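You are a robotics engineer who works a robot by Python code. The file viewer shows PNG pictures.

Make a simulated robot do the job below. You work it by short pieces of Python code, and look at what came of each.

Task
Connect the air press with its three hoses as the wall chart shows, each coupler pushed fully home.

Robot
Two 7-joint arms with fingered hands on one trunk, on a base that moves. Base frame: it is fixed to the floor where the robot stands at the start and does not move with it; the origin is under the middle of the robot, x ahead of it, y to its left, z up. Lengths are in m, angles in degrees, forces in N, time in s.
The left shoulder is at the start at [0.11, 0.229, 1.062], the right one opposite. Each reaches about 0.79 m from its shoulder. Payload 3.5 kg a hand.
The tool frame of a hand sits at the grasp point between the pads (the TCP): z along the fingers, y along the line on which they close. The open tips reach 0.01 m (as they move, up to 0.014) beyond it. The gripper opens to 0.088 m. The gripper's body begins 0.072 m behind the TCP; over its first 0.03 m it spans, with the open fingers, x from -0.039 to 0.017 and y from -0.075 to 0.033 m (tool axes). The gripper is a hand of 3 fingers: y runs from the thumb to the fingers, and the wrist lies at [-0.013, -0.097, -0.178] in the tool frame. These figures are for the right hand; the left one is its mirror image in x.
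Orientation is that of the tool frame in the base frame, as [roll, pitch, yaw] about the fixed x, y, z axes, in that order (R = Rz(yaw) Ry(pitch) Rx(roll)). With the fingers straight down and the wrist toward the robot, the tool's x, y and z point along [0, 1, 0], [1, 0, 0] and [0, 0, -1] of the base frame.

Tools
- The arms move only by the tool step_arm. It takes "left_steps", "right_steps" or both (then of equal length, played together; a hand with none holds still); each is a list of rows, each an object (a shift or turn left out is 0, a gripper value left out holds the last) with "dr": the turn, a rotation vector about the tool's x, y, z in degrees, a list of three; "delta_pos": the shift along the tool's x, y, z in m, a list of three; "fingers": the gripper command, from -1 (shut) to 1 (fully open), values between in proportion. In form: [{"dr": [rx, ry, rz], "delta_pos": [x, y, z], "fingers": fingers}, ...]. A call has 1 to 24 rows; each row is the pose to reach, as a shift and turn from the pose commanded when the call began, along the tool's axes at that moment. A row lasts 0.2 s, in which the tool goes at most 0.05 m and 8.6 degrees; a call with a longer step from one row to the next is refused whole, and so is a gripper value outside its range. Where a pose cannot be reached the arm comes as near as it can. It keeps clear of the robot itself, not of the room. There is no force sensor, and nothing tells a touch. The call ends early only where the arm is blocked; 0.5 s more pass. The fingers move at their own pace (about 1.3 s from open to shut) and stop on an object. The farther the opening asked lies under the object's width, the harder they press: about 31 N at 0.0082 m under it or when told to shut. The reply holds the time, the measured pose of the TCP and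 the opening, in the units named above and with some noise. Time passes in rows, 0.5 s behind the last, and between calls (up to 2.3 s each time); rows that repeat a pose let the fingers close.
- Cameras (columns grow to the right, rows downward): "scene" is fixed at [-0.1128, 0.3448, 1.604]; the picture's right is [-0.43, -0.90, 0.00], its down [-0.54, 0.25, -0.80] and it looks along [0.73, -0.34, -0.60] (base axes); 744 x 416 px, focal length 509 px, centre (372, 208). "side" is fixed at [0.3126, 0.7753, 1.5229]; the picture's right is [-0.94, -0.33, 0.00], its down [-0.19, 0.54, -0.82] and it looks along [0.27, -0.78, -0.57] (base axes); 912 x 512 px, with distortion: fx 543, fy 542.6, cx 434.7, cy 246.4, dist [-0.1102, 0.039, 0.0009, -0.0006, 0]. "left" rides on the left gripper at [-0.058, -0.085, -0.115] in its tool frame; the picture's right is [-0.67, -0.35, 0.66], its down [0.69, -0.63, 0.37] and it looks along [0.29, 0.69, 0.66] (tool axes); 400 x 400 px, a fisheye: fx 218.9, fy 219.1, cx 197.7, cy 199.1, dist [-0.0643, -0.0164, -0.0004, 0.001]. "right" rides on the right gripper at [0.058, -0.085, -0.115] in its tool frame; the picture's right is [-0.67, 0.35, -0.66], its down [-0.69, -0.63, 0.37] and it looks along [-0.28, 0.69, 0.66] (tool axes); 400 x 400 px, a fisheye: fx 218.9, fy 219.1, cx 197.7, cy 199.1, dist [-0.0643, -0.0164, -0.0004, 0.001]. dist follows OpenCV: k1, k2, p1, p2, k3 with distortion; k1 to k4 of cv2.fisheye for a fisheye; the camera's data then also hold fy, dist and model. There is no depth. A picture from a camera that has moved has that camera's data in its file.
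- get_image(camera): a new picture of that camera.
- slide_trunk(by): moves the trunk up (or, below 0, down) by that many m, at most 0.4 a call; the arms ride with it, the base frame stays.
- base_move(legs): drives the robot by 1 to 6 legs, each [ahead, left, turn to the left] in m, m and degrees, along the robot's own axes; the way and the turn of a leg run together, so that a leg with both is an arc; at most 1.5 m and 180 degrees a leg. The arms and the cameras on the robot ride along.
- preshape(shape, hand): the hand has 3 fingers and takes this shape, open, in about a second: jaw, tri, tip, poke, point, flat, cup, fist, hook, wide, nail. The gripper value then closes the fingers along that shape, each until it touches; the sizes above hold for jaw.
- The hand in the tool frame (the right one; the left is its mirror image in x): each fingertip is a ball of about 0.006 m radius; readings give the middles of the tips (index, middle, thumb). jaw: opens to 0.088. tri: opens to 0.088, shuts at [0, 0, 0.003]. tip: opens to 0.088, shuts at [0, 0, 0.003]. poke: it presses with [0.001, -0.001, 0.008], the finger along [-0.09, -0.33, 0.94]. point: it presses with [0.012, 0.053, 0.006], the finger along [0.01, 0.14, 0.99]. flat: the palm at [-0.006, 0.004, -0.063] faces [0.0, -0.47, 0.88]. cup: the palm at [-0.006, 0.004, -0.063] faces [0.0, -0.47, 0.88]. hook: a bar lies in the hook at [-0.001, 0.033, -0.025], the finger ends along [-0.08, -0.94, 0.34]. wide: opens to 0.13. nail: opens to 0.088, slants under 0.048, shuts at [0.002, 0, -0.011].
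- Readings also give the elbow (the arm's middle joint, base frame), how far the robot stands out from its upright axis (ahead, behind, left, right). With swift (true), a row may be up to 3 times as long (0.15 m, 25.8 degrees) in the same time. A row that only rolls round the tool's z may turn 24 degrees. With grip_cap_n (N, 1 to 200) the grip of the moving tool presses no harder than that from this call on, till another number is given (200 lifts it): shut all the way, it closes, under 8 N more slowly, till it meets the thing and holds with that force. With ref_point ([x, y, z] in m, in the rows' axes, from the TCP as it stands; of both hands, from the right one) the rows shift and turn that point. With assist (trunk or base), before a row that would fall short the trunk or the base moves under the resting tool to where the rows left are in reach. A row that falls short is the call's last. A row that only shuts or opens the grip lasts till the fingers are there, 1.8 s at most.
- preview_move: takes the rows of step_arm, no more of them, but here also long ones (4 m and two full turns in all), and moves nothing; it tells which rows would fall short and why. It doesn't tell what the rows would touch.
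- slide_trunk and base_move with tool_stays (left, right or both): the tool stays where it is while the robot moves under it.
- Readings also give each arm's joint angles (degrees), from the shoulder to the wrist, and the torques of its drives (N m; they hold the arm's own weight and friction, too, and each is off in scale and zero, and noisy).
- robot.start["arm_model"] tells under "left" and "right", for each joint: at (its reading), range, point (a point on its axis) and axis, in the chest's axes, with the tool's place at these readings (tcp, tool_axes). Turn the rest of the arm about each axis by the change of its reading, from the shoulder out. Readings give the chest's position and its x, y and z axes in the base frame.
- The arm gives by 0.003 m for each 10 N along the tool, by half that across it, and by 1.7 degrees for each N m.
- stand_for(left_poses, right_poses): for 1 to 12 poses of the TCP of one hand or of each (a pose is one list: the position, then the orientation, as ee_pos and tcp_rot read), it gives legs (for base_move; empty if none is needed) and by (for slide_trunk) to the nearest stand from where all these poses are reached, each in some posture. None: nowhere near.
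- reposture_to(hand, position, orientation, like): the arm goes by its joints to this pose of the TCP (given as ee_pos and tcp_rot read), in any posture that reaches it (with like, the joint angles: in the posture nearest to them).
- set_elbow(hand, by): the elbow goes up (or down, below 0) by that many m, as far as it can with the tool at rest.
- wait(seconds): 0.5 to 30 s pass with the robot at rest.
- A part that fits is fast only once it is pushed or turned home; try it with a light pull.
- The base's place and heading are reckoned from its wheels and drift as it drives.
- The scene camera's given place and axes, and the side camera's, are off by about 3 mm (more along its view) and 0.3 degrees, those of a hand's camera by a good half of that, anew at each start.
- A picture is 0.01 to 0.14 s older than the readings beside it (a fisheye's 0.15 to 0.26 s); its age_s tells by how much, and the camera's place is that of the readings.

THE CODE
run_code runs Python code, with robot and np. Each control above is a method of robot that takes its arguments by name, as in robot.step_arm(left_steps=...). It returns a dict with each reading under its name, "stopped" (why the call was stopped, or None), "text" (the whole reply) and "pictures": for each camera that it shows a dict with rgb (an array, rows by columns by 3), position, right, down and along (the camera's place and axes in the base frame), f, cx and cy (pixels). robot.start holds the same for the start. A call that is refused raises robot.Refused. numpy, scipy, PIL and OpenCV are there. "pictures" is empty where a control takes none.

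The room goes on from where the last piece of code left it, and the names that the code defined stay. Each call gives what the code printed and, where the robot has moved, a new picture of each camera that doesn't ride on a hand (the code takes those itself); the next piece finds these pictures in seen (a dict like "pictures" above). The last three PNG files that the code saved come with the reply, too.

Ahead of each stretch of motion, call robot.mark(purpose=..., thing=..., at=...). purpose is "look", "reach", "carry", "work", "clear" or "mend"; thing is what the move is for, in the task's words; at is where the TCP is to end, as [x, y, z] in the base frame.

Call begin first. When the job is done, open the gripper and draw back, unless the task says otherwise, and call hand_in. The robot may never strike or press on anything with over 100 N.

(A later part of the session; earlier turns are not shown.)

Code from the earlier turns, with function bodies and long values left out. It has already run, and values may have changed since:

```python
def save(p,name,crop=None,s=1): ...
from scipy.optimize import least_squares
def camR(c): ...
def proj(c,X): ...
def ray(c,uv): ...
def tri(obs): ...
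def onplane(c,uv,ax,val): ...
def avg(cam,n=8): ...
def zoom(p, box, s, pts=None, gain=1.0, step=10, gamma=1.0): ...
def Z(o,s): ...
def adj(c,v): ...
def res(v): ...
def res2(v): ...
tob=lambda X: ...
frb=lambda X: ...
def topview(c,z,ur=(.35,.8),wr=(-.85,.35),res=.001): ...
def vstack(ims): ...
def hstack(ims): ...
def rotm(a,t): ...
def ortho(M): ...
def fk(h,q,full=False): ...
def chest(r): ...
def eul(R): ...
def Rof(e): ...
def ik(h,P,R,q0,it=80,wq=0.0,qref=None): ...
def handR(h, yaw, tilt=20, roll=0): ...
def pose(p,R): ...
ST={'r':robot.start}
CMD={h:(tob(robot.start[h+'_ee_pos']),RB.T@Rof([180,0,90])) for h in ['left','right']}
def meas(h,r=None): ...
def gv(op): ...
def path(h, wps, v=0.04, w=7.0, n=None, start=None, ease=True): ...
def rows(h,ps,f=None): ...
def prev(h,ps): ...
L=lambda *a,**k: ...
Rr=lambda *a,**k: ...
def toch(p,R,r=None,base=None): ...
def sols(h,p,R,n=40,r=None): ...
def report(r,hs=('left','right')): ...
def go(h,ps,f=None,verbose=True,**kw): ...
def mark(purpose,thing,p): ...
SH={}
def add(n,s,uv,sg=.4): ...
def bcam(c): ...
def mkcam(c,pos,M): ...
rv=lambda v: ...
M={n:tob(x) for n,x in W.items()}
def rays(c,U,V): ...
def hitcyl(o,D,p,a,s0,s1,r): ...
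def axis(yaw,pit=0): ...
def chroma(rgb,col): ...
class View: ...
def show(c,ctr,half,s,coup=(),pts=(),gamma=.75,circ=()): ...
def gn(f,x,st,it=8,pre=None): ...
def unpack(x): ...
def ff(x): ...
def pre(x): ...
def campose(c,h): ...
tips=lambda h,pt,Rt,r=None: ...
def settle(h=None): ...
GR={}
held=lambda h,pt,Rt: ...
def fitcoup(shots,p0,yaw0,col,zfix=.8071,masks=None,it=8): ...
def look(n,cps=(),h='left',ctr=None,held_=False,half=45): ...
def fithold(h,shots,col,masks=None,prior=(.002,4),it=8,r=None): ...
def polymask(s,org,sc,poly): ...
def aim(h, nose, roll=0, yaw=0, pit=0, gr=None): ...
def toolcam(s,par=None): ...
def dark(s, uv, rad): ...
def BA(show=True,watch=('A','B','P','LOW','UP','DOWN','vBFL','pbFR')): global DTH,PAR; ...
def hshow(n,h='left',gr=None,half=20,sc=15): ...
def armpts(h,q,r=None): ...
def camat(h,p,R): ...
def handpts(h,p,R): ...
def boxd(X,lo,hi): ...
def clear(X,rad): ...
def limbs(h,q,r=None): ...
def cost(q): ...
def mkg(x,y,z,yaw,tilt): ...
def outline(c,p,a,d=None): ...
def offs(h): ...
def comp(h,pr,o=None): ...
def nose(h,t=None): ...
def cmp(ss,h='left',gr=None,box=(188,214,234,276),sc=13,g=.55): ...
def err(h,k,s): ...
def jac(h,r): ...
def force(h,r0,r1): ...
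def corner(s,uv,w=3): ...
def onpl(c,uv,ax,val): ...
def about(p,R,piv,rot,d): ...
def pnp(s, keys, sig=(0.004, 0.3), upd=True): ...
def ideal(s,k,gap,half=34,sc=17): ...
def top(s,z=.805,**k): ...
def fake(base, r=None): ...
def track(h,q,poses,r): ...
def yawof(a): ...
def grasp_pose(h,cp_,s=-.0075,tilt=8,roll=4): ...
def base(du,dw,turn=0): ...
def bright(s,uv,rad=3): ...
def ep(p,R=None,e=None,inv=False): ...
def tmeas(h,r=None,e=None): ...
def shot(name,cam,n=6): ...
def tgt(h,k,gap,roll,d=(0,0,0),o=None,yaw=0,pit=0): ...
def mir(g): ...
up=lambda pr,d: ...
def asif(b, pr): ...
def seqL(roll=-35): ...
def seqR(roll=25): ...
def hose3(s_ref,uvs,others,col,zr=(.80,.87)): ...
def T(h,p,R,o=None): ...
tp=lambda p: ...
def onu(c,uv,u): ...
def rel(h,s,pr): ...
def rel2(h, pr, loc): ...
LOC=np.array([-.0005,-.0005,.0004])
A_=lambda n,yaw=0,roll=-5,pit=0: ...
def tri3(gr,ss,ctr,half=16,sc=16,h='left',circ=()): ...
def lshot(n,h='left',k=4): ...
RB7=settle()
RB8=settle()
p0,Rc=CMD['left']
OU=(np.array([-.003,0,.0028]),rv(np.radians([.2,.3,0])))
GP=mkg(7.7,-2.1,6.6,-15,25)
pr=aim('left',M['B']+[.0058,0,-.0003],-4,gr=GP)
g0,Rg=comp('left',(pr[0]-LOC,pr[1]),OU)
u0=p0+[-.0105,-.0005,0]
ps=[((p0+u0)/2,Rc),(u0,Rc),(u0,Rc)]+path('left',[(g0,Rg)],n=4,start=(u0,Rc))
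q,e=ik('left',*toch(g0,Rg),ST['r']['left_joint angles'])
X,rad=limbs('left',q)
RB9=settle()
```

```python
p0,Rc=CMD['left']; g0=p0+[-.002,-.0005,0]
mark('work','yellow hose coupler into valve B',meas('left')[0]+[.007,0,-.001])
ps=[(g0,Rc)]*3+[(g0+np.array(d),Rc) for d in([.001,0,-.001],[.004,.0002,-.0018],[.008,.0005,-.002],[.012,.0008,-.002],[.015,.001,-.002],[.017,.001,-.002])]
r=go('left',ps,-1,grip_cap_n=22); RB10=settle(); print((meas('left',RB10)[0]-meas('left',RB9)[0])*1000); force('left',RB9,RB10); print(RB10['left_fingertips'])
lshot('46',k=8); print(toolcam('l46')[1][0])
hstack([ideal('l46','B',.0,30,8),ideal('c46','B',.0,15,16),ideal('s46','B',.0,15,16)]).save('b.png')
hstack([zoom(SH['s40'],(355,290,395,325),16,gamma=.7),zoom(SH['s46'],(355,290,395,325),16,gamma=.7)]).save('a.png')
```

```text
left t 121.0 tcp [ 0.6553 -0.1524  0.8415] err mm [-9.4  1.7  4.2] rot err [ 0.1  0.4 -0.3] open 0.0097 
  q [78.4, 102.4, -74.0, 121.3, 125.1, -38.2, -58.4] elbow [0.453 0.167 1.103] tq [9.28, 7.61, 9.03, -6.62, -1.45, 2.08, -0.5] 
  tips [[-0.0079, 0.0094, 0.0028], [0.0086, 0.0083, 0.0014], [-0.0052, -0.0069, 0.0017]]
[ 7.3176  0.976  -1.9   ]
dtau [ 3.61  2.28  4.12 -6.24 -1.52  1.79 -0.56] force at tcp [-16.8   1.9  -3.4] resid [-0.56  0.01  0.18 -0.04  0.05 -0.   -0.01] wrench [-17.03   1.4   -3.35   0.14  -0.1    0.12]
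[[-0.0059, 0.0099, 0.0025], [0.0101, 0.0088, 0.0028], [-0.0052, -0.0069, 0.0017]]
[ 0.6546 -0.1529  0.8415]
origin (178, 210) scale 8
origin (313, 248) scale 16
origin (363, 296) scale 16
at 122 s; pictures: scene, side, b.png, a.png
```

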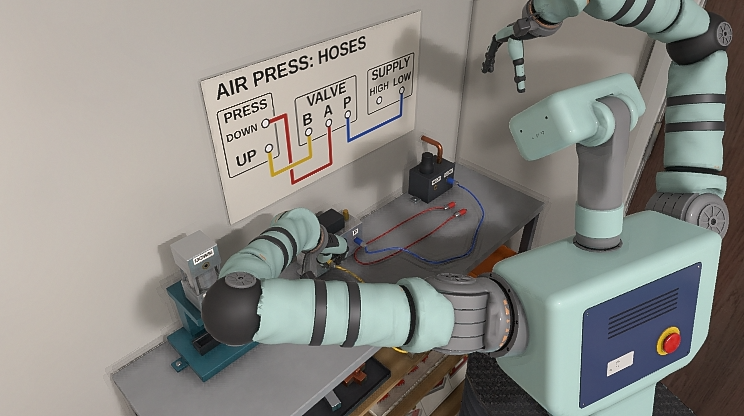

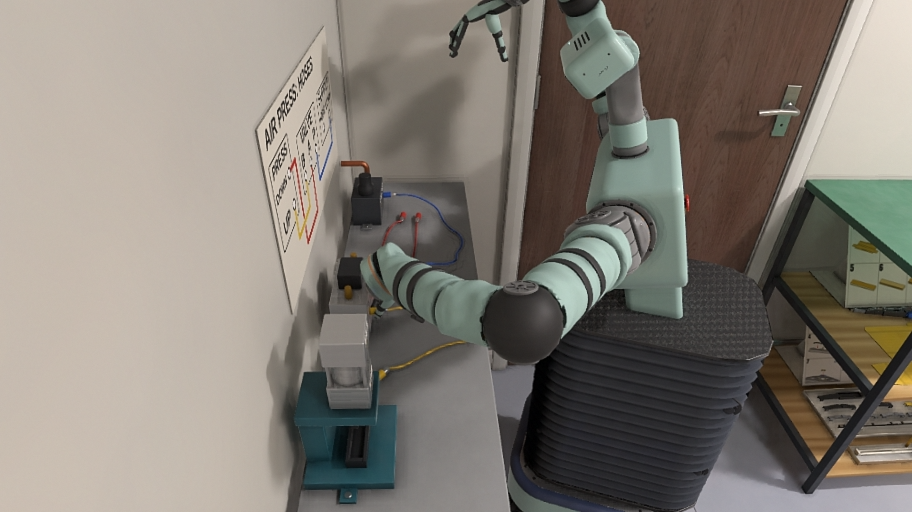

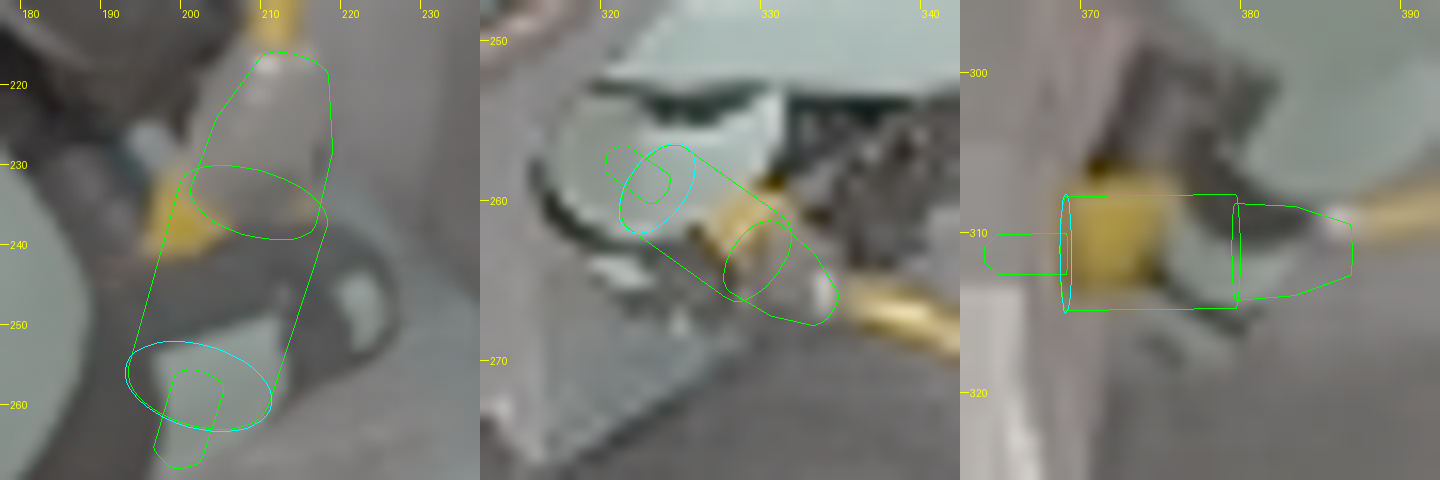

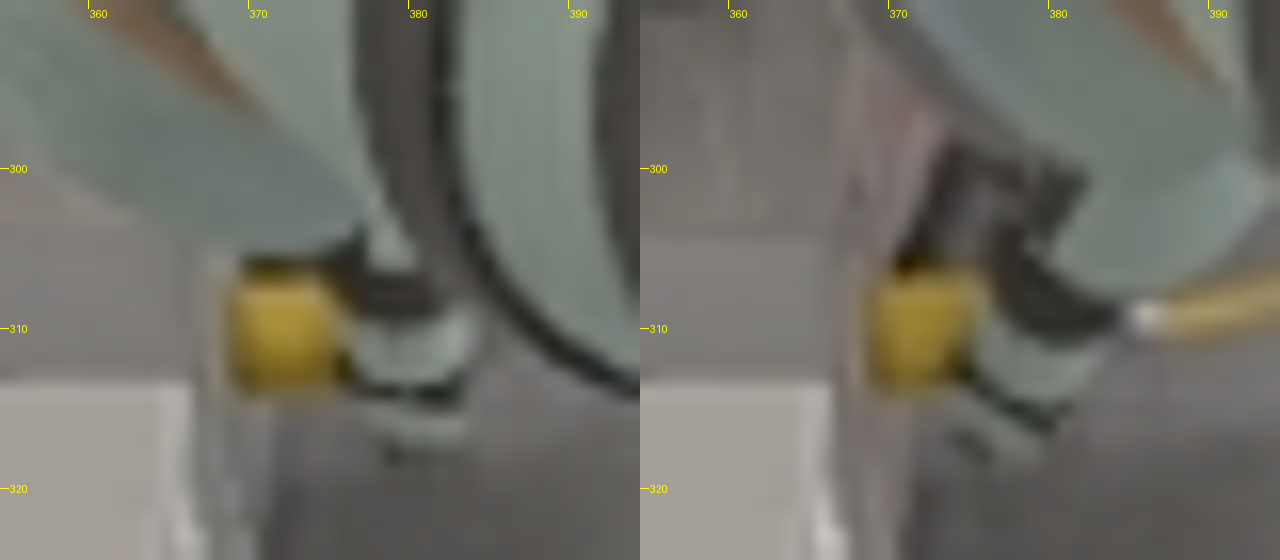

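```python
p0,Rc=CMD['left']
ps=[(p0+np.array(d),Rc) for d in([.001,0,-.0012],[.003,0,-.002],[.005,0,-.0025])]
r=go('left',ps,-1); RB11=settle(); print((meas('left',RB11)[0]-meas('left',RB10)[0])*1000); force('left',RB9,RB11); print(RB11['left_fingertips'])
lshot('47',k=8); print(toolcam('l47')[1][0])
hstack([ideal('l47','B',.0,30,8),ideal('c47','B',.0,15,16),ideal('s47','B',.0,15,16)]).save('b.png')
hstack([zoom(SH['s46'],(355,290,395,325),16,gamma=.7),zoom(SH['s47'],(355,290,395,325),16,gamma=.7)]).save('a.png')
for s in('s40','s46','s47'): print(s,chroma(SH[s]['rgb'],'yellow')[308:313,366:373].mean(0).round())
```

```text
left t 122.5 tcp [ 0.6571 -0.1534  0.8396] err mm [-12.7   0.7   4.8] rot err [ 0.3  0.4 -0.8] open 0.0099 
  q [78.2, 101.7, -73.9, 120.4, 125.9, -38.7, -59.6] elbow [0.457 0.165 1.102] tq [10.58, 7.92, 10.15, -9.97, -2.39, 2.73, -0.63] 
  tips [[-0.0059, 0.0099, 0.0025], [0.0101, 0.0088, 0.0028], [-0.0073, -0.0061, 0.001]]
[ 2.0454 -1.0938 -1.5   ]
dtau [ 4.38  3.55  4.6  -8.98 -2.55  2.43 -0.69] force at tcp [-24.9   2.6  -1.6] resid [-0.5   0.53 -0.01  0.09 -0.15  0.07  0.1 ] wrench [-22.48   2.17  -1.39  -0.11   0.62  -0.58]
[[-0.0059, 0.0099, 0.0025], [0.01, 0.0098, 0.0014], [-0.0073, -0.0061, 0.001]]
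[ 0.6567 -0.154   0.84  ]
origin (178, 208) scale 8
origin (313, 248) scale 16
origin (363, 296) scale 16
s40 [ 6. 10. 19. 39. 62. 79. 85.]
s46 [ 7. 11. 21. 39. 61. 75. 78.]
s47 [ 5.  8. 15. 34. 59. 76. 79.]
at 123 s; pictures: scene, side, b.png, a.png
```

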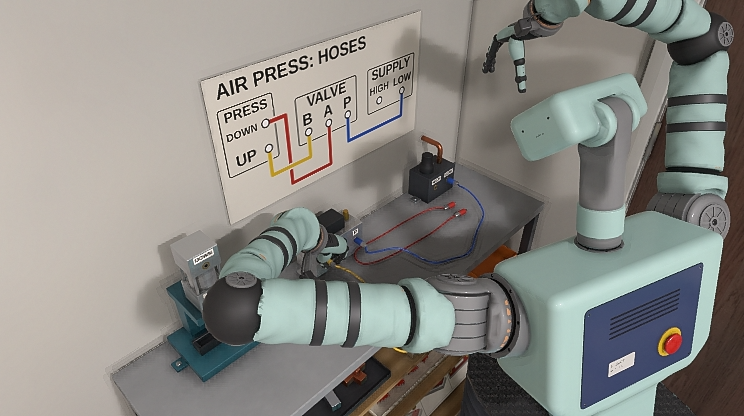

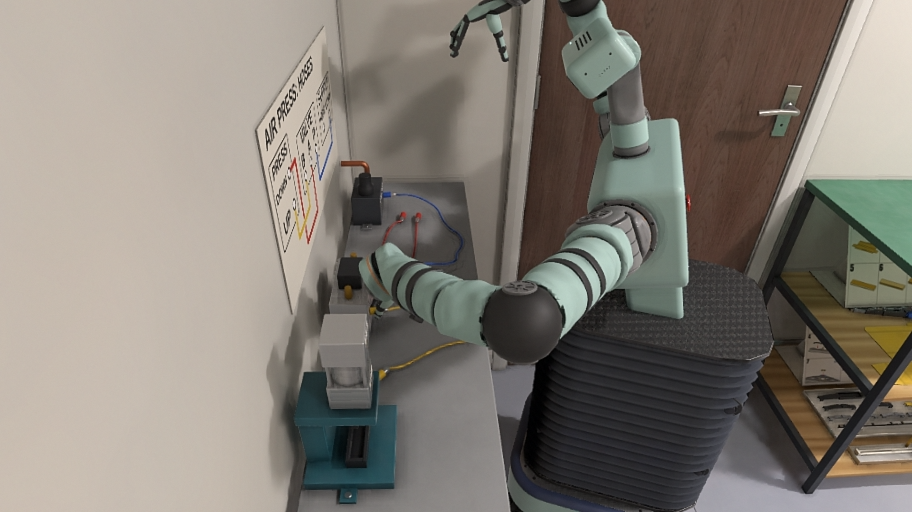

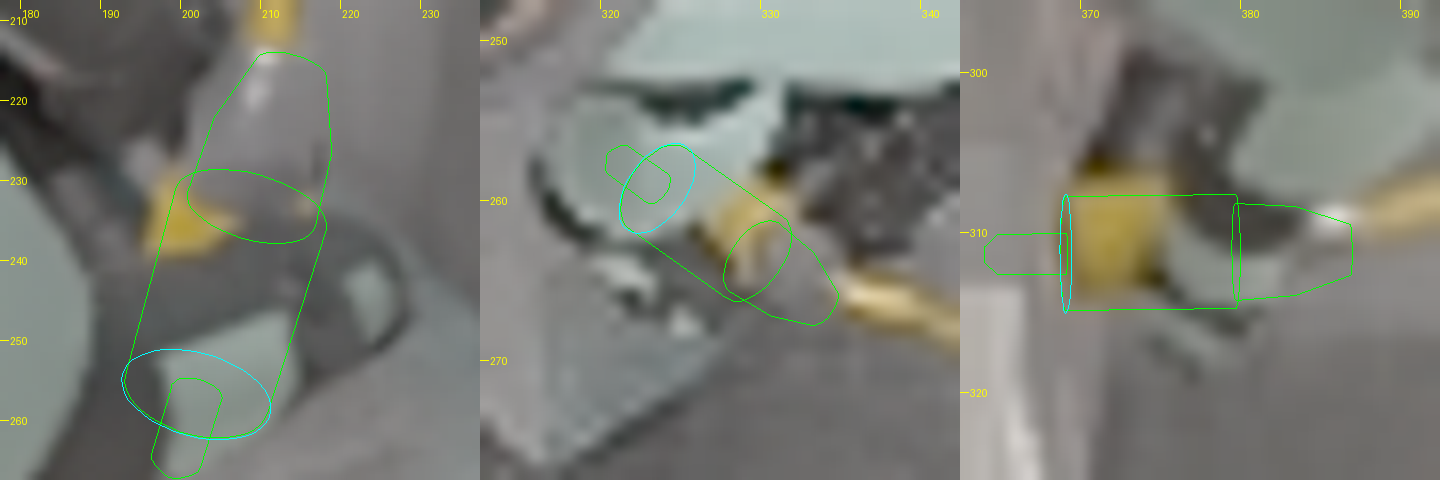

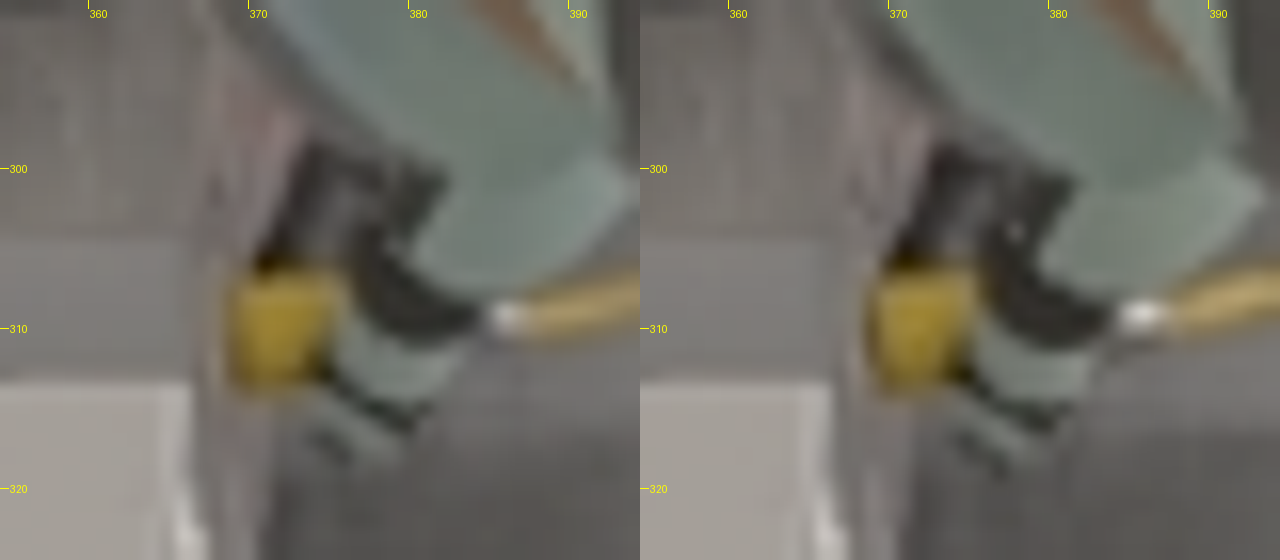

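```python
p0,Rc=CMD['left']
ps=[(p0+np.array([0,.004,-.0015])*k,Rc) for k in(.35,.7,1)]
r=go('left',ps,-1); RB12=settle(); print((meas('left',RB12)[0]-meas('left',RB11)[0])*1000); force('left',RB9,RB12); print(RB12['left_fingertips'])
lshot('48',k=8); print(toolcam('l48')[1][0])
hstack([ideal('l48','B',.0,30,8),ideal('c48','B',.0,15,16),ideal('s48','B',.0,15,16)]).save('b.png')
hstack([zoom(SH['s47'],(355,290,395,325),16,gamma=.7),zoom(SH['s48'],(355,290,395,325),16,gamma=.7)]).save('a.png')
for s in('s40','s47','s48'): print(s,chroma(SH[s]['rgb'],'yellow')[308:313,366:373].mean(0).round())
```

```text
left t 124.1 tcp [ 0.6575 -0.1525  0.8394] err mm [-12.2  -2.4   6.1] rot err [-0.   0.3 -0.9] open 0.0103 
  q [77.8, 102.0, -73.8, 120.1, 127.1, -38.5, -61.2] elbow [0.455 0.163 1.102] tq [8.57, 10.58, 8.48, -10.7, -2.79, 2.13, -0.53] 
  tips [[-0.006, 0.0113, 0.0031], [0.0099, 0.0091, 0.0023], [-0.0066, -0.0051, -0.0001]]
[ 0.4242  1.1225 -0.2   ]
dtau [ 2.27  4.99  2.48 -9.75 -2.82  1.53 -0.62] force at tcp [-23.6  -3.2   0.8] resid [-0.41  0.33 -0.05 -0.02 -0.11  0.07  0.13] wrench [-22.18  -3.08   1.14  -0.18   0.42  -0.49]
[[-0.006, 0.0113, 0.0031], [0.0099, 0.0091, 0.0023], [-0.0066, -0.0051, -0.0001]]
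[ 0.6571 -0.1529  0.8398]
origin (177, 207) scale 8
origin (313, 248) scale 16
origin (363, 296) scale 16
s40 [ 6. 10. 19. 39. 62. 79. 85.]
s47 [ 5.  8. 15. 34. 59. 76. 79.]
s48 [ 5.  8. 16. 35. 60. 76. 78.]
at 125 s; pictures: scene, side, b.png, a.png
```

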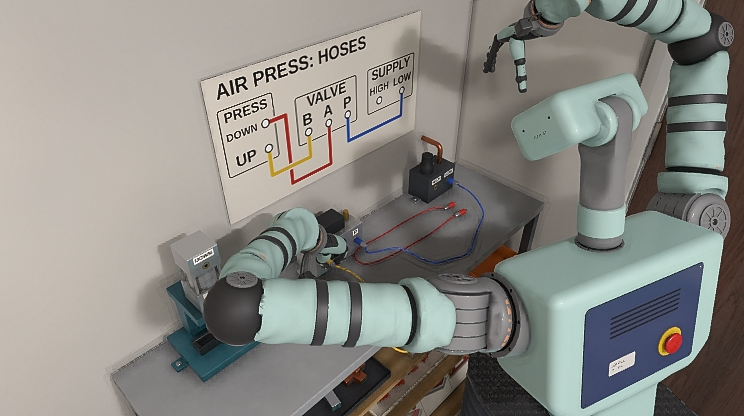

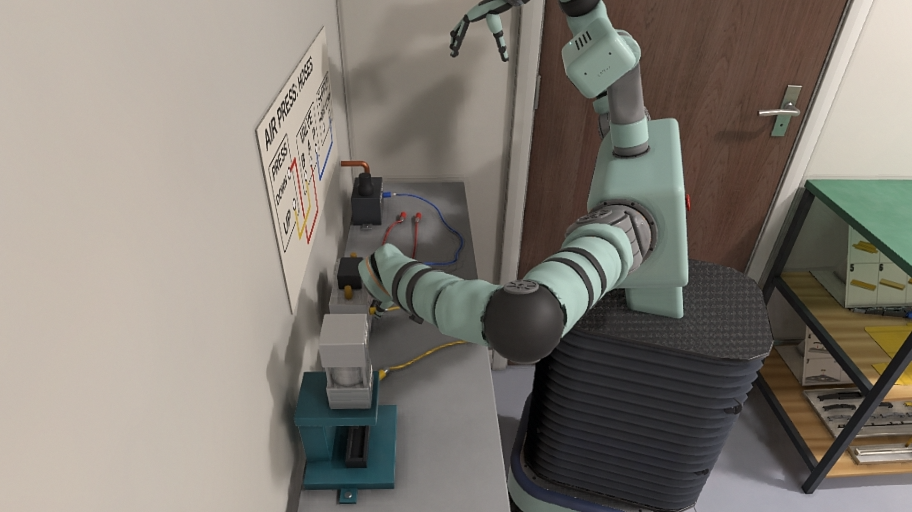

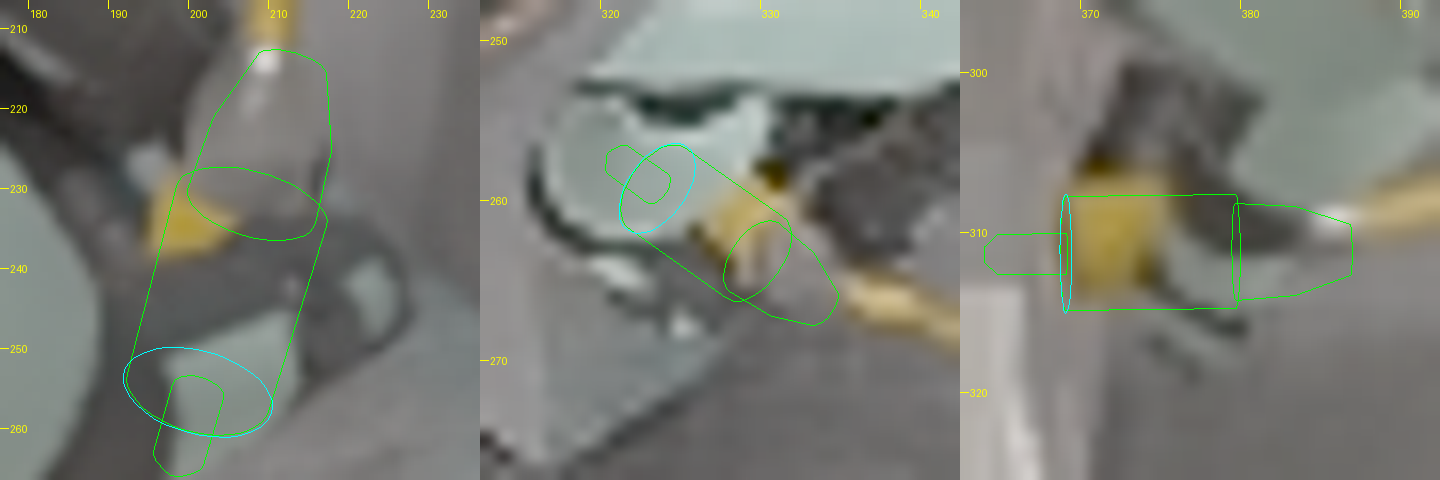

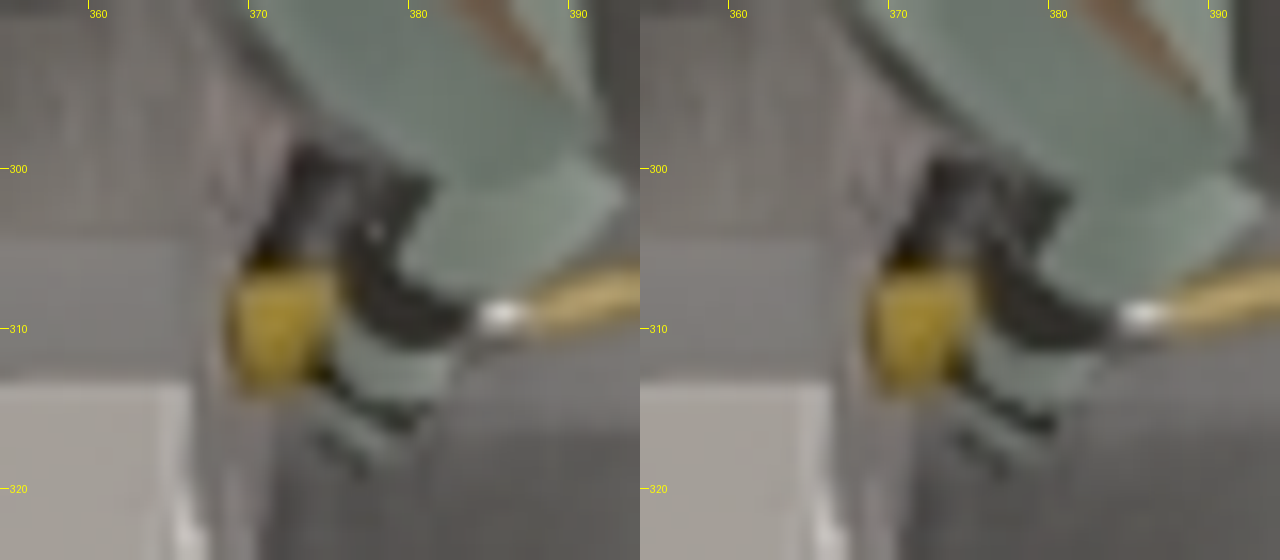

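```python
p0,Rc=CMD['left']
ps=[(p0+np.array([0.0005,.004,-.002])*k,Rc) for k in(.35,.7,1)]
r=go('left',ps,-1); RB13=settle(); print((meas('left',RB13)[0]-meas('left',RB12)[0])*1000); force('left',RB9,RB13); print(RB13['left_fingertips'])
lshot('49',k=8); print(toolcam('l49')[1][0])
hstack([ideal('l49','B',.0,30,8),ideal('c49','B',.0,15,16),ideal('s49','B',.0,15,16)]).save('b.png')
hstack([zoom(SH['s48'],(355,290,395,325),16,gamma=.7),zoom(SH['s49'],(355,290,395,325),16,gamma=.7)]).save('a.png')
for s in('s40','s48','s49'): print(s,chroma(SH[s]['rgb'],'yellow')[308:313,366:373].mean(0).round())
```

```text
left t 125.4 tcp [ 0.6574 -0.1496  0.8386] err mm [-12.9  -3.4   7.3] rot err [-0.1  0.1 -1. ] open 0.0111 
  q [77.1, 102.4, -73.6, 120.0, 128.1, -38.2, -62.8] elbow [0.454 0.164 1.102] tq [5.45, 11.85, 5.52, -11.58, -3.0, 1.16, -0.47] 
  tips [[-0.0061, 0.0122, 0.0028], [0.01, 0.0117, 0.0016], [-0.0056, -0.0041, -0.0004]]
[-0.2262  3.0788 -0.8   ]
dtau [ -0.18   6.39  -0.25 -10.36  -3.08   0.74  -0.51] force at tcp [-22.7  -7.9   4.7] resid [-0.37  0.69 -0.42 -0.12 -0.07  0.12  0.19] wrench [-20.64  -8.88   5.32   0.04   0.51  -0.59]
[[-0.0061, 0.0122, 0.0028], [0.01, 0.0117, 0.0016], [-0.0056, -0.0041, -0.0004]]
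[ 0.6569 -0.1498  0.839 ]
origin (173, 205) scale 8
origin (313, 248) scale 16
origin (363, 296) scale 16
s40 [ 6. 10. 19. 39. 62. 79. 85.]
s48 [ 5.  8. 16. 35. 60. 76. 78.]
s49 [ 6. 10. 19. 39. 61. 75. 77.]
at 126 s; pictures: scene, side, b.png, a.png
```

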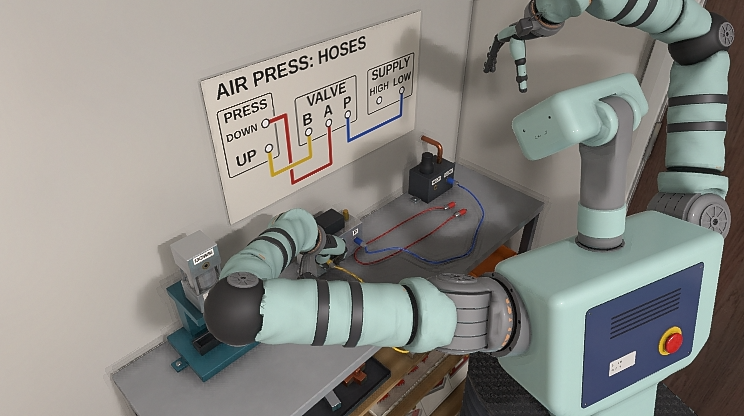

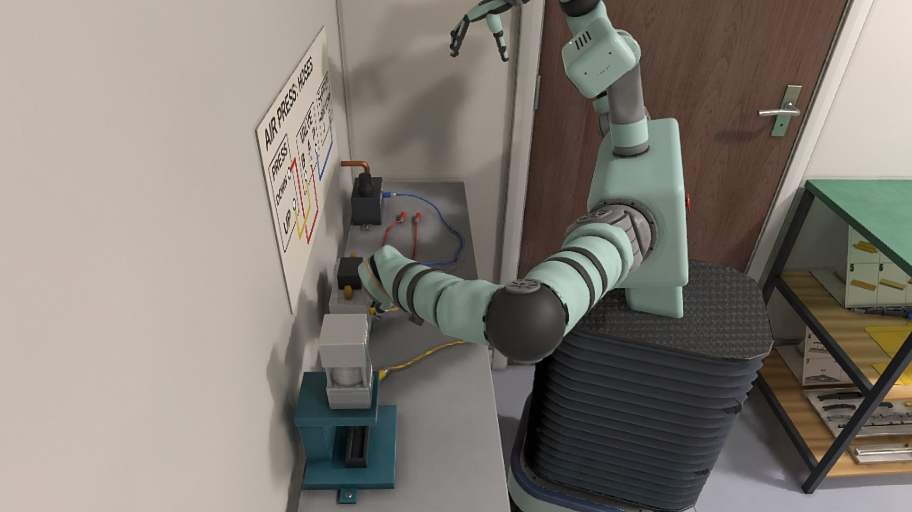

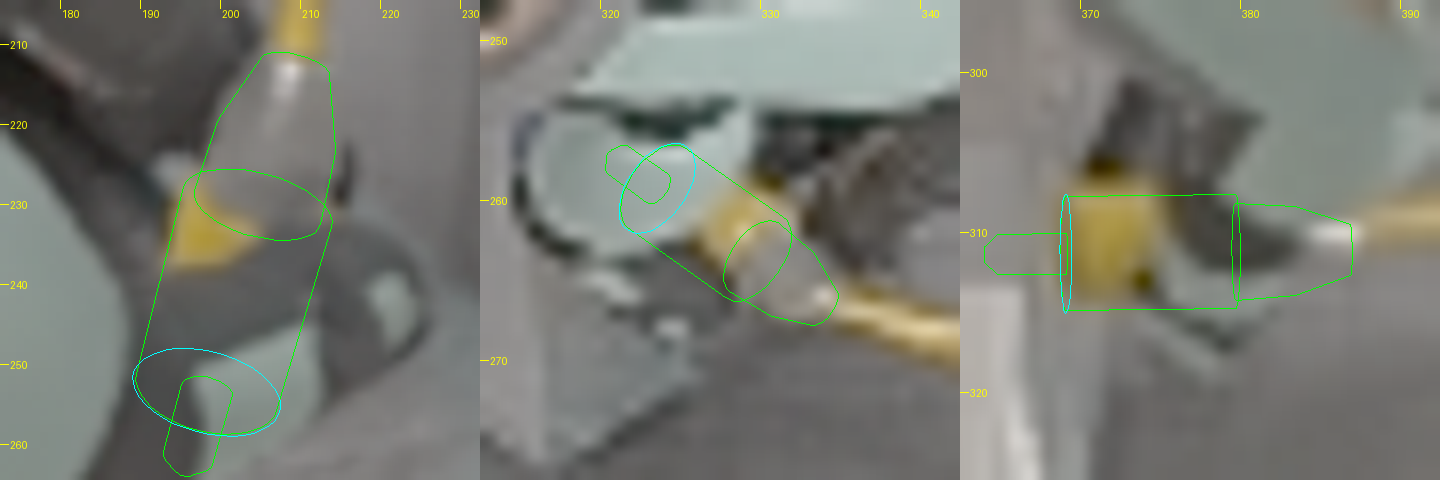

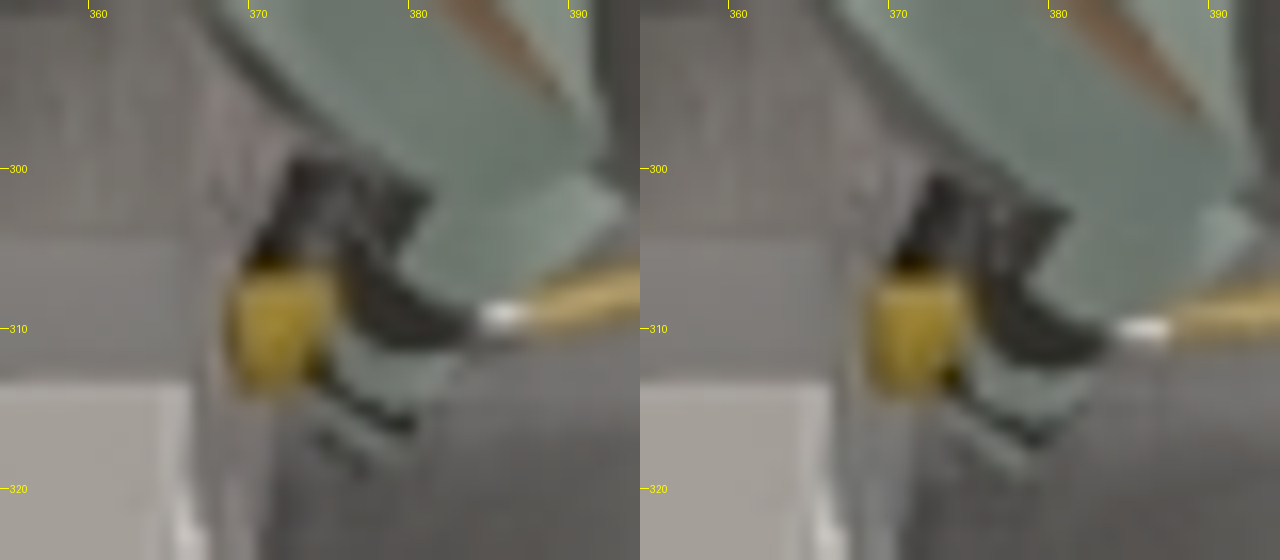

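```python
p0,Rc=CMD['left']; tg=np.array([.6505,-.1535,.836])
mark('work','light pull on the yellow coupler in B',meas('left')[0]+[-.008,-.003,0])
ps=[(p0+(tg-p0)*k,Rc) for k in(.15,.4,.65,.87,1)]
r=go('left',ps,-1); RB14=settle(); force('left',RB9,RB14); print(RB14['left_fingertips'])
lshot('50',k=8); print(toolcam('l50')[1][0])
hstack([ideal('l50','B',.0,30,8),ideal('c50','B',.0,15,16),ideal('s50','B',.0,15,16)]).save('b.png')
for s in('s49','s50'): print(s,chroma(SH[s]['rgb'],'yellow')[308:313,366:375].mean(0).round())
```

```text
left t 127.3 tcp [ 0.6519 -0.152   0.8388] err mm [1.4 1.5 2.8] rot err [-0.1 -0.1 -0.1] open 0.0083 
  q [77.5, 104.1, -73.5, 124.0, 122.8, -36.4, -57.1] elbow [0.448 0.169 1.11 ] tq [3.97, 3.88, 3.72, 3.32, 1.04, -0.28, 0.41] 
  tips [[-0.0059, 0.0095, 0.002], [0.0093, 0.0104, 0.0032], [-0.0029, -0.0057, 0.0015]]
dtau [-2.06 -1.05 -1.97  3.76  0.96 -0.71  0.33] force at tcp [9.4 0.2 1.2] resid [-0.23  0.58 -0.23  0.03 -0.02  0.05  0.03] wrench [11.02 -1.56  1.33  0.31  0.34 -0.18]
[[-0.0071, 0.008, 0.0027], [0.0101, 0.0102, 0.0032], [-0.0044, -0.007, 0.0016]]
[ 0.651  -0.1526  0.8393]
origin (174, 214) scale 8
origin (313, 248) scale 16
origin (363, 296) scale 16
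s49 [ 6. 10. 19. 39. 61. 75. 77. 70. 54.]
s50 [ 5.  6.  8. 13. 27. 50. 69. 76. 76.]
at 128 s; pictures: scene, side, b.png
```

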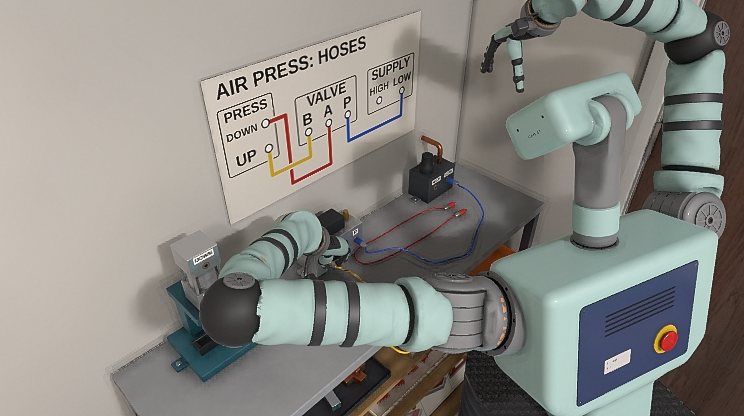

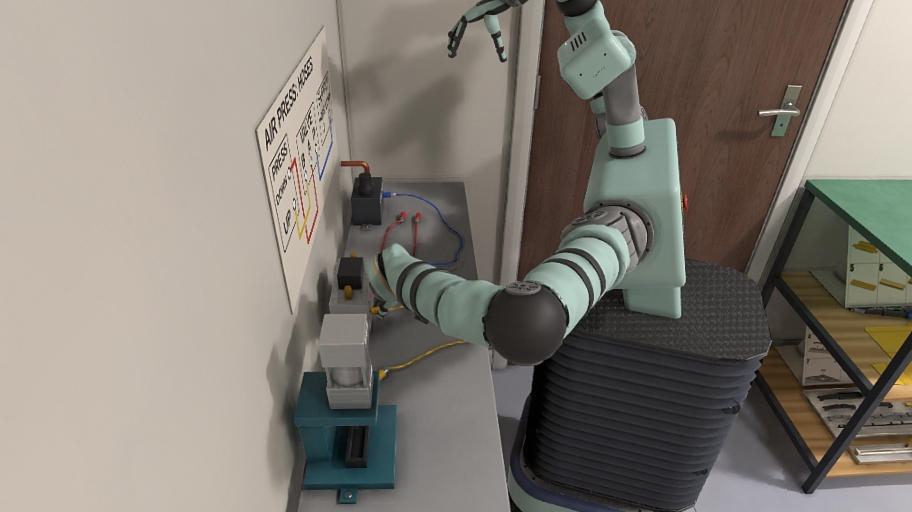

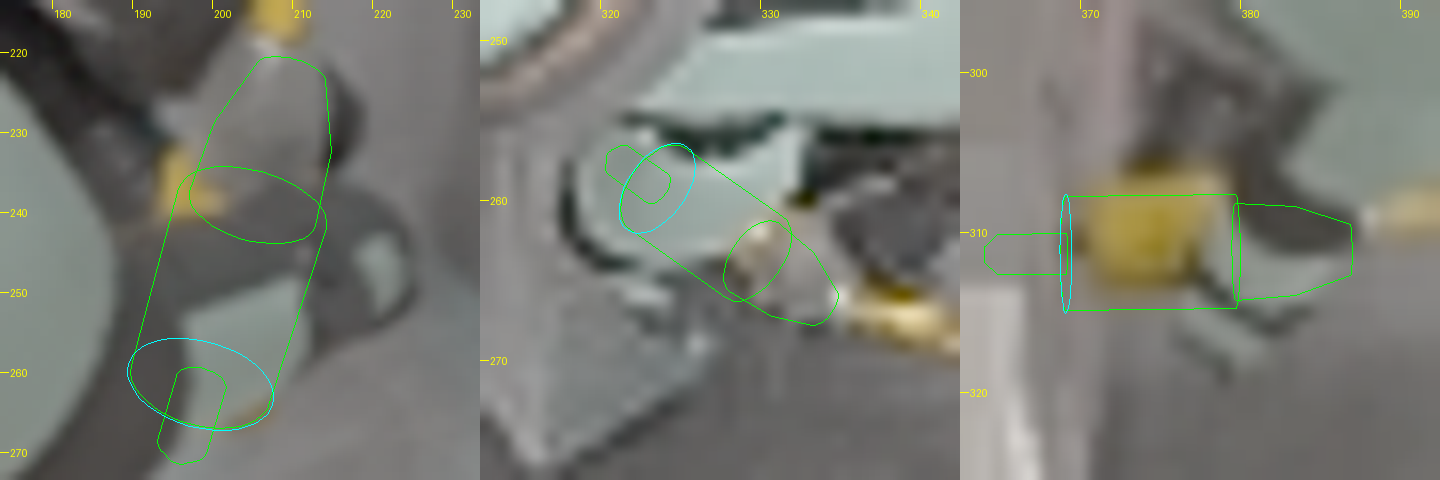

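```python
p0,Rc=CMD['left']
mark('mend','yellow coupler: lift it clear of B',meas('left')[0]+[-.012,0,0])
ps=[(p0+np.array([-.009,0,0])*k,Rc) for k in(.25,.6,.9,1)]
r=go('left',ps,-1,grip_cap_n=13); RB15=settle(); force('left',RB9,RB15); print(RB15['left_fingertips'])
lshot('51',k=8); print(toolcam('l51')[1][0])
hstack([ideal('l51','B',.012,30,8),ideal('c51','B',.012,15,16),ideal('s51','B',.012,15,16)]).save('b.png')
for s in('s50','s51'): print(s,chroma(SH[s]['rgb'],'yellow')[306:313,368:380].mean(0).round())
```

```text
left t 129.0 tcp [ 0.6385 -0.1529  0.8406] err mm [-3.   0.6  4.6] rot err [ 0.   0.3 -0.1] open 0.0085 
  q [77.2, 105.2, -73.5, 126.3, 121.4, -35.6, -55.6] elbow [0.444 0.172 1.111] tq [5.54, 4.92, 5.58, -1.03, 0.12, 0.37, 0.01] 
  tips [[-0.0048, 0.0101, 0.002], [0.0082, 0.0102, 0.0027], [-0.0058, -0.0064, 0.0008]]
dtau [-0.5   0.36 -0.07  0.07 -0.02  0.02 -0.01] force at tcp [-0.1  0.1  0.3] resid [-0.44  0.43 -0.01  0.07 -0.01  0.02 -0.01] wrench [ 1.24 -1.36  0.24  0.27  0.26 -0.09]
[[-0.0046, 0.0077, 0.0025], [0.0101, 0.0093, 0.0038], [-0.0047, -0.0063, 0.0006]]
[ 0.6382 -0.1534  0.8409]
origin (176, 215) scale 8
origin (317, 250) scale 16
origin (369, 296) scale 16
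s50 [ 8. 12. 23. 42. 58. 65. 66. 64. 60. 49. 33. 18.]
s51 [ 4.  4.  3.  2.  2.  2.  3.  8. 20. 40. 56. 64.]
at 130 s; pictures: scene, side, b.png
```

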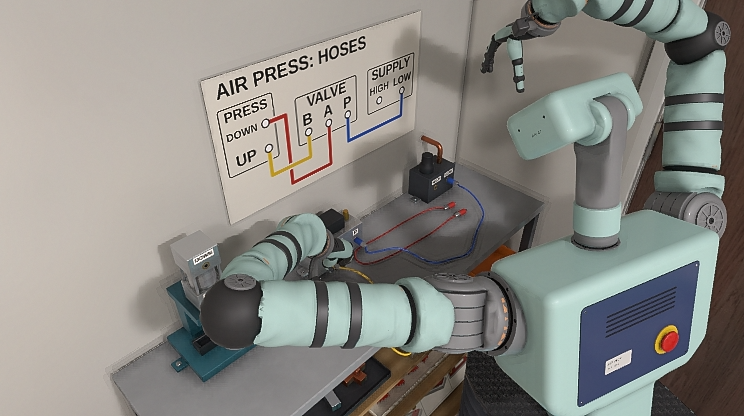

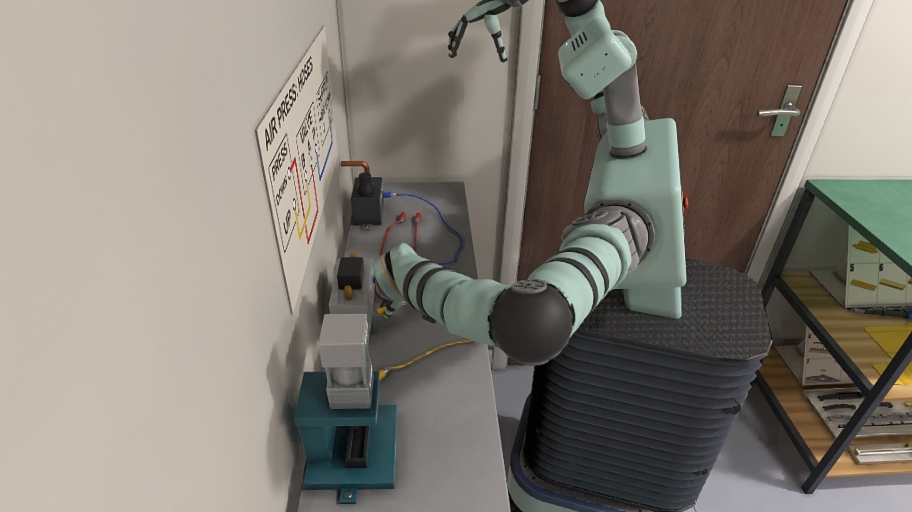

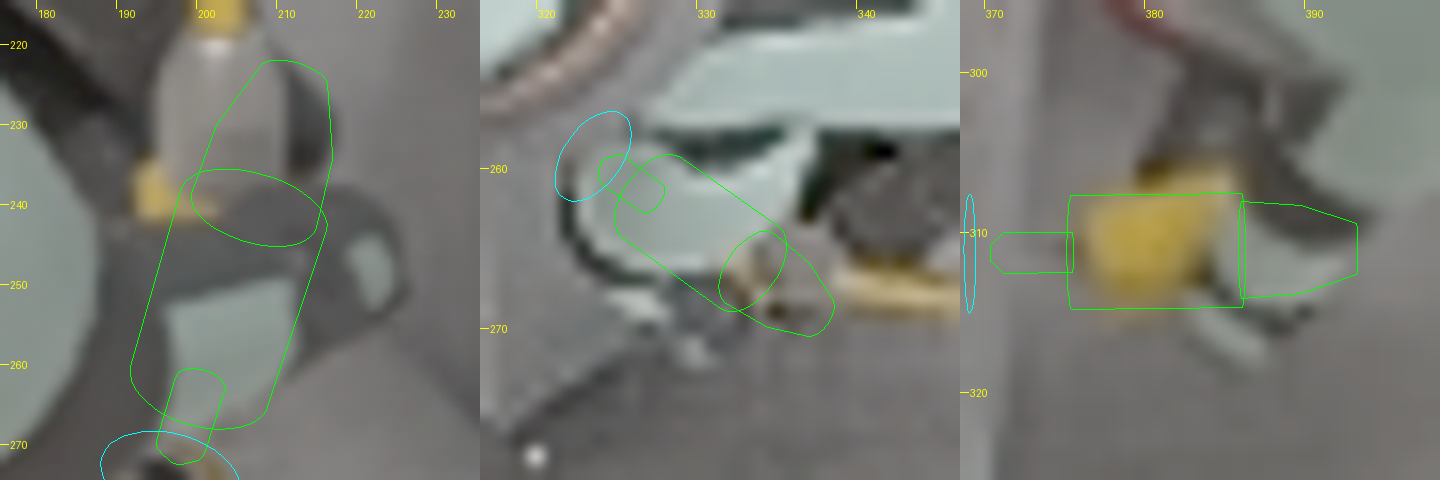

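```python
def fitfeat(s,feats,x0,h='left',pri=(3,3,3,10,10)):
    # feats: (shot, axial offset from sleeve centre, uv (pixel-centre coords), sigma or (sx,sy))
    pt,Rt=toolcam(s)[1]; mk=(lambda x:mkg(*x)) if h=='left' else (lambda x:mir(mkg(*x)))
    def f(x):
        c0,a0=mk(x); r=[]
        for sh,d,uv,sg in feats: r.append((proj(toolcam(sh)[0],pt+Rt@(c0+a0*d))[0]-.5-uv)/np.array(sg))
        return np.concatenate(r+[(x-np.array(x0))/pri])
    so=least_squares(f,np.array(x0,float)); print('gr',so.x.round(1),'res',so.fun.round(1),'sd',np.sqrt(np.diag(np.linalg.inv(so.jac.T@so.jac))).round(1)); return mk(so.x)
g_=fitfeat('l51',[('l51',-.0225,(202.6,218.3),.7),('l51',-.01,(202.3,239.5),(.5,1.5)),('c51',-.0225,(338.6,266.6),.6),('s51',.01,(376.9,311.8),.4),('s51',-.004,(384,310.0),(3,.4))],[7,-1,5,-22,32],pri=(5,5,5,20,20))
print(nose('left',toolcam('l51')[1]) if 0 else '')
GR['left']=g_; n_,an=nose('left',toolcam('l51')[1]); print((n_-M['B'])*1000,an)
tri3(g_,['l51','c51','s51'],M['B']-[.022,0,0],15,16,circ=[(M['B'],.007)]).save('a.png')
hstack([zoom(SH['l51'],(175,200,235,290),7,gamma=.6),zoom(SH['s51'],(362,292,398,328),17,gamma=.7)]).save('b.png')
```

```text
gr [  6.9  -1.3   0.5 -31.   31.8] res [ 0.1  1.8  0.  -1.7  1.5  0.1  0.7  0.1  0.1 -0.3 -0.  -0.1 -0.9 -0.4 -0. ] sd [0.6 1.9 1.8 7.8 6. ]

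[-6.493   6.9951  1.6195] [16.285  -4.9832]
origin (315, 249) scale 16
origin (366, 296) scale 16
at 130 s; pictures: a.png, b.png
```

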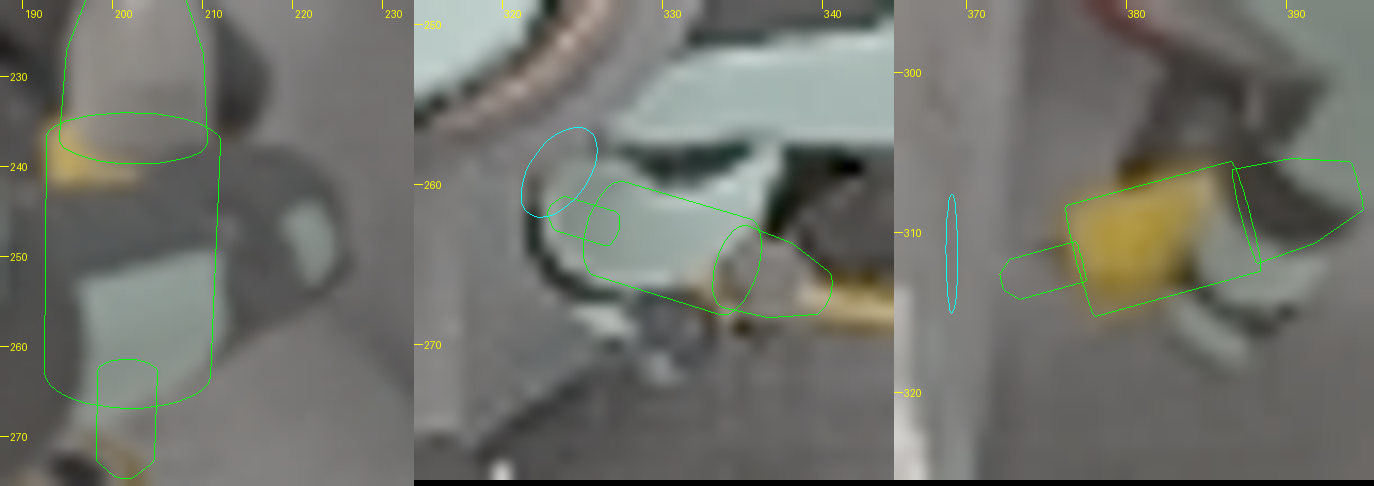

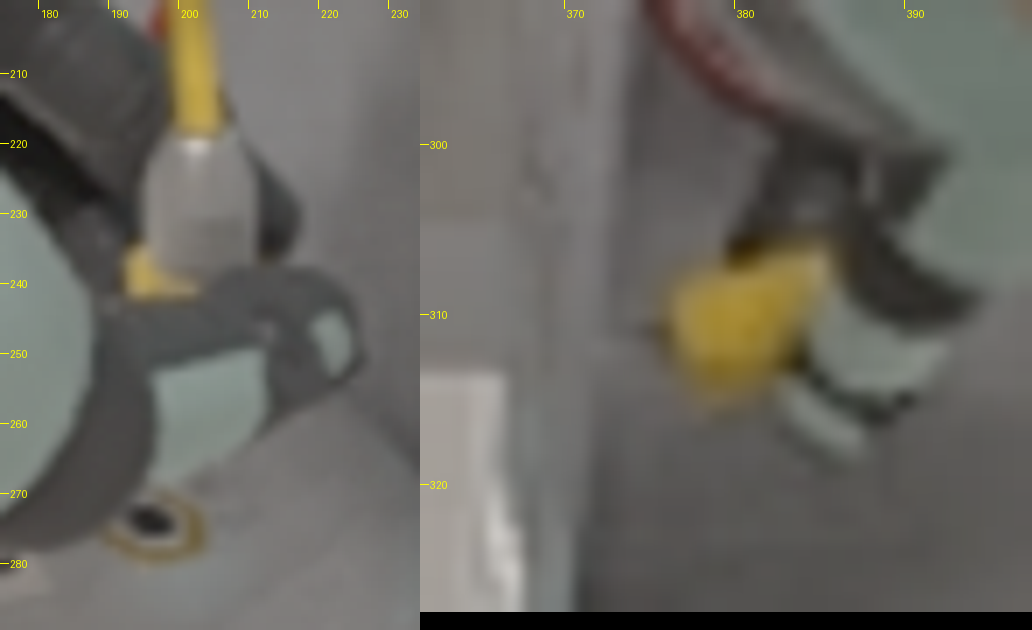

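```python
g_=fitfeat('l51',[('l51',-.022,(202.6,220),.7),('l51',-.01,(202.3,237.3),(.5,.8)),('l51',.0195,(201,269.5),(1.2,1.2)),('c51',-.022,(338.6,266.6),.5),('s51',.01,(376.9,311.6),.4),('s51',-.004,(384,309.8),(3,.4))],[7,-1,3,-22,32],pri=(4,1.5,4,15,15))
GR['left']=g_; n_,an=nose('left',toolcam('l51')[1]); print((n_-M['B'])*1000,an)
tri3(g_,['l51','c51','s51'],M['B']-[.022,0,0],15,16,circ=[(M['B'],.007)]).save('a.png')
tp_=np.array(RB15['left_fingertips'])
for t_ in tp_:
    d=t_-g_[0]; s_=d@g_[1]; print('along %.1f dist %.1f'%(s_*1000,np.linalg.norm(d-s_*g_[1])*1000),((d-s_*g_[1])*1000).round(1))
print(dark('l51',(196.5,274.5),4),proj(toolcam('l51')[0],M['B']))
```

```text
gr [  7.    0.2   1.4 -22.7  36.1] res [ 0.1  1.2 -0.  -0.8  0.3  0.8  0.6  0.2  0.7 -0.3  0.1 -0.2  0.   0.8 -0.4 -0.   0.3] sd [0.5 0.8 1.  2.3 1.7]
[-6.0725  2.8289 -0.8362] [ 8.4179 -9.6894]
origin (315, 249) scale 16
origin (366, 296) scale 16
along -10.9 dist 8.5 [-3.5  3.2  7. ]
along 0.1 dist 9.9 [3.  9.1 2.3]
along -6.7 dist 11.7 [-6.8 -9.1  2.8]
[196.36   274.3684] [[197.3871 274.5653]]
at 130 s; pictures: a.png
```

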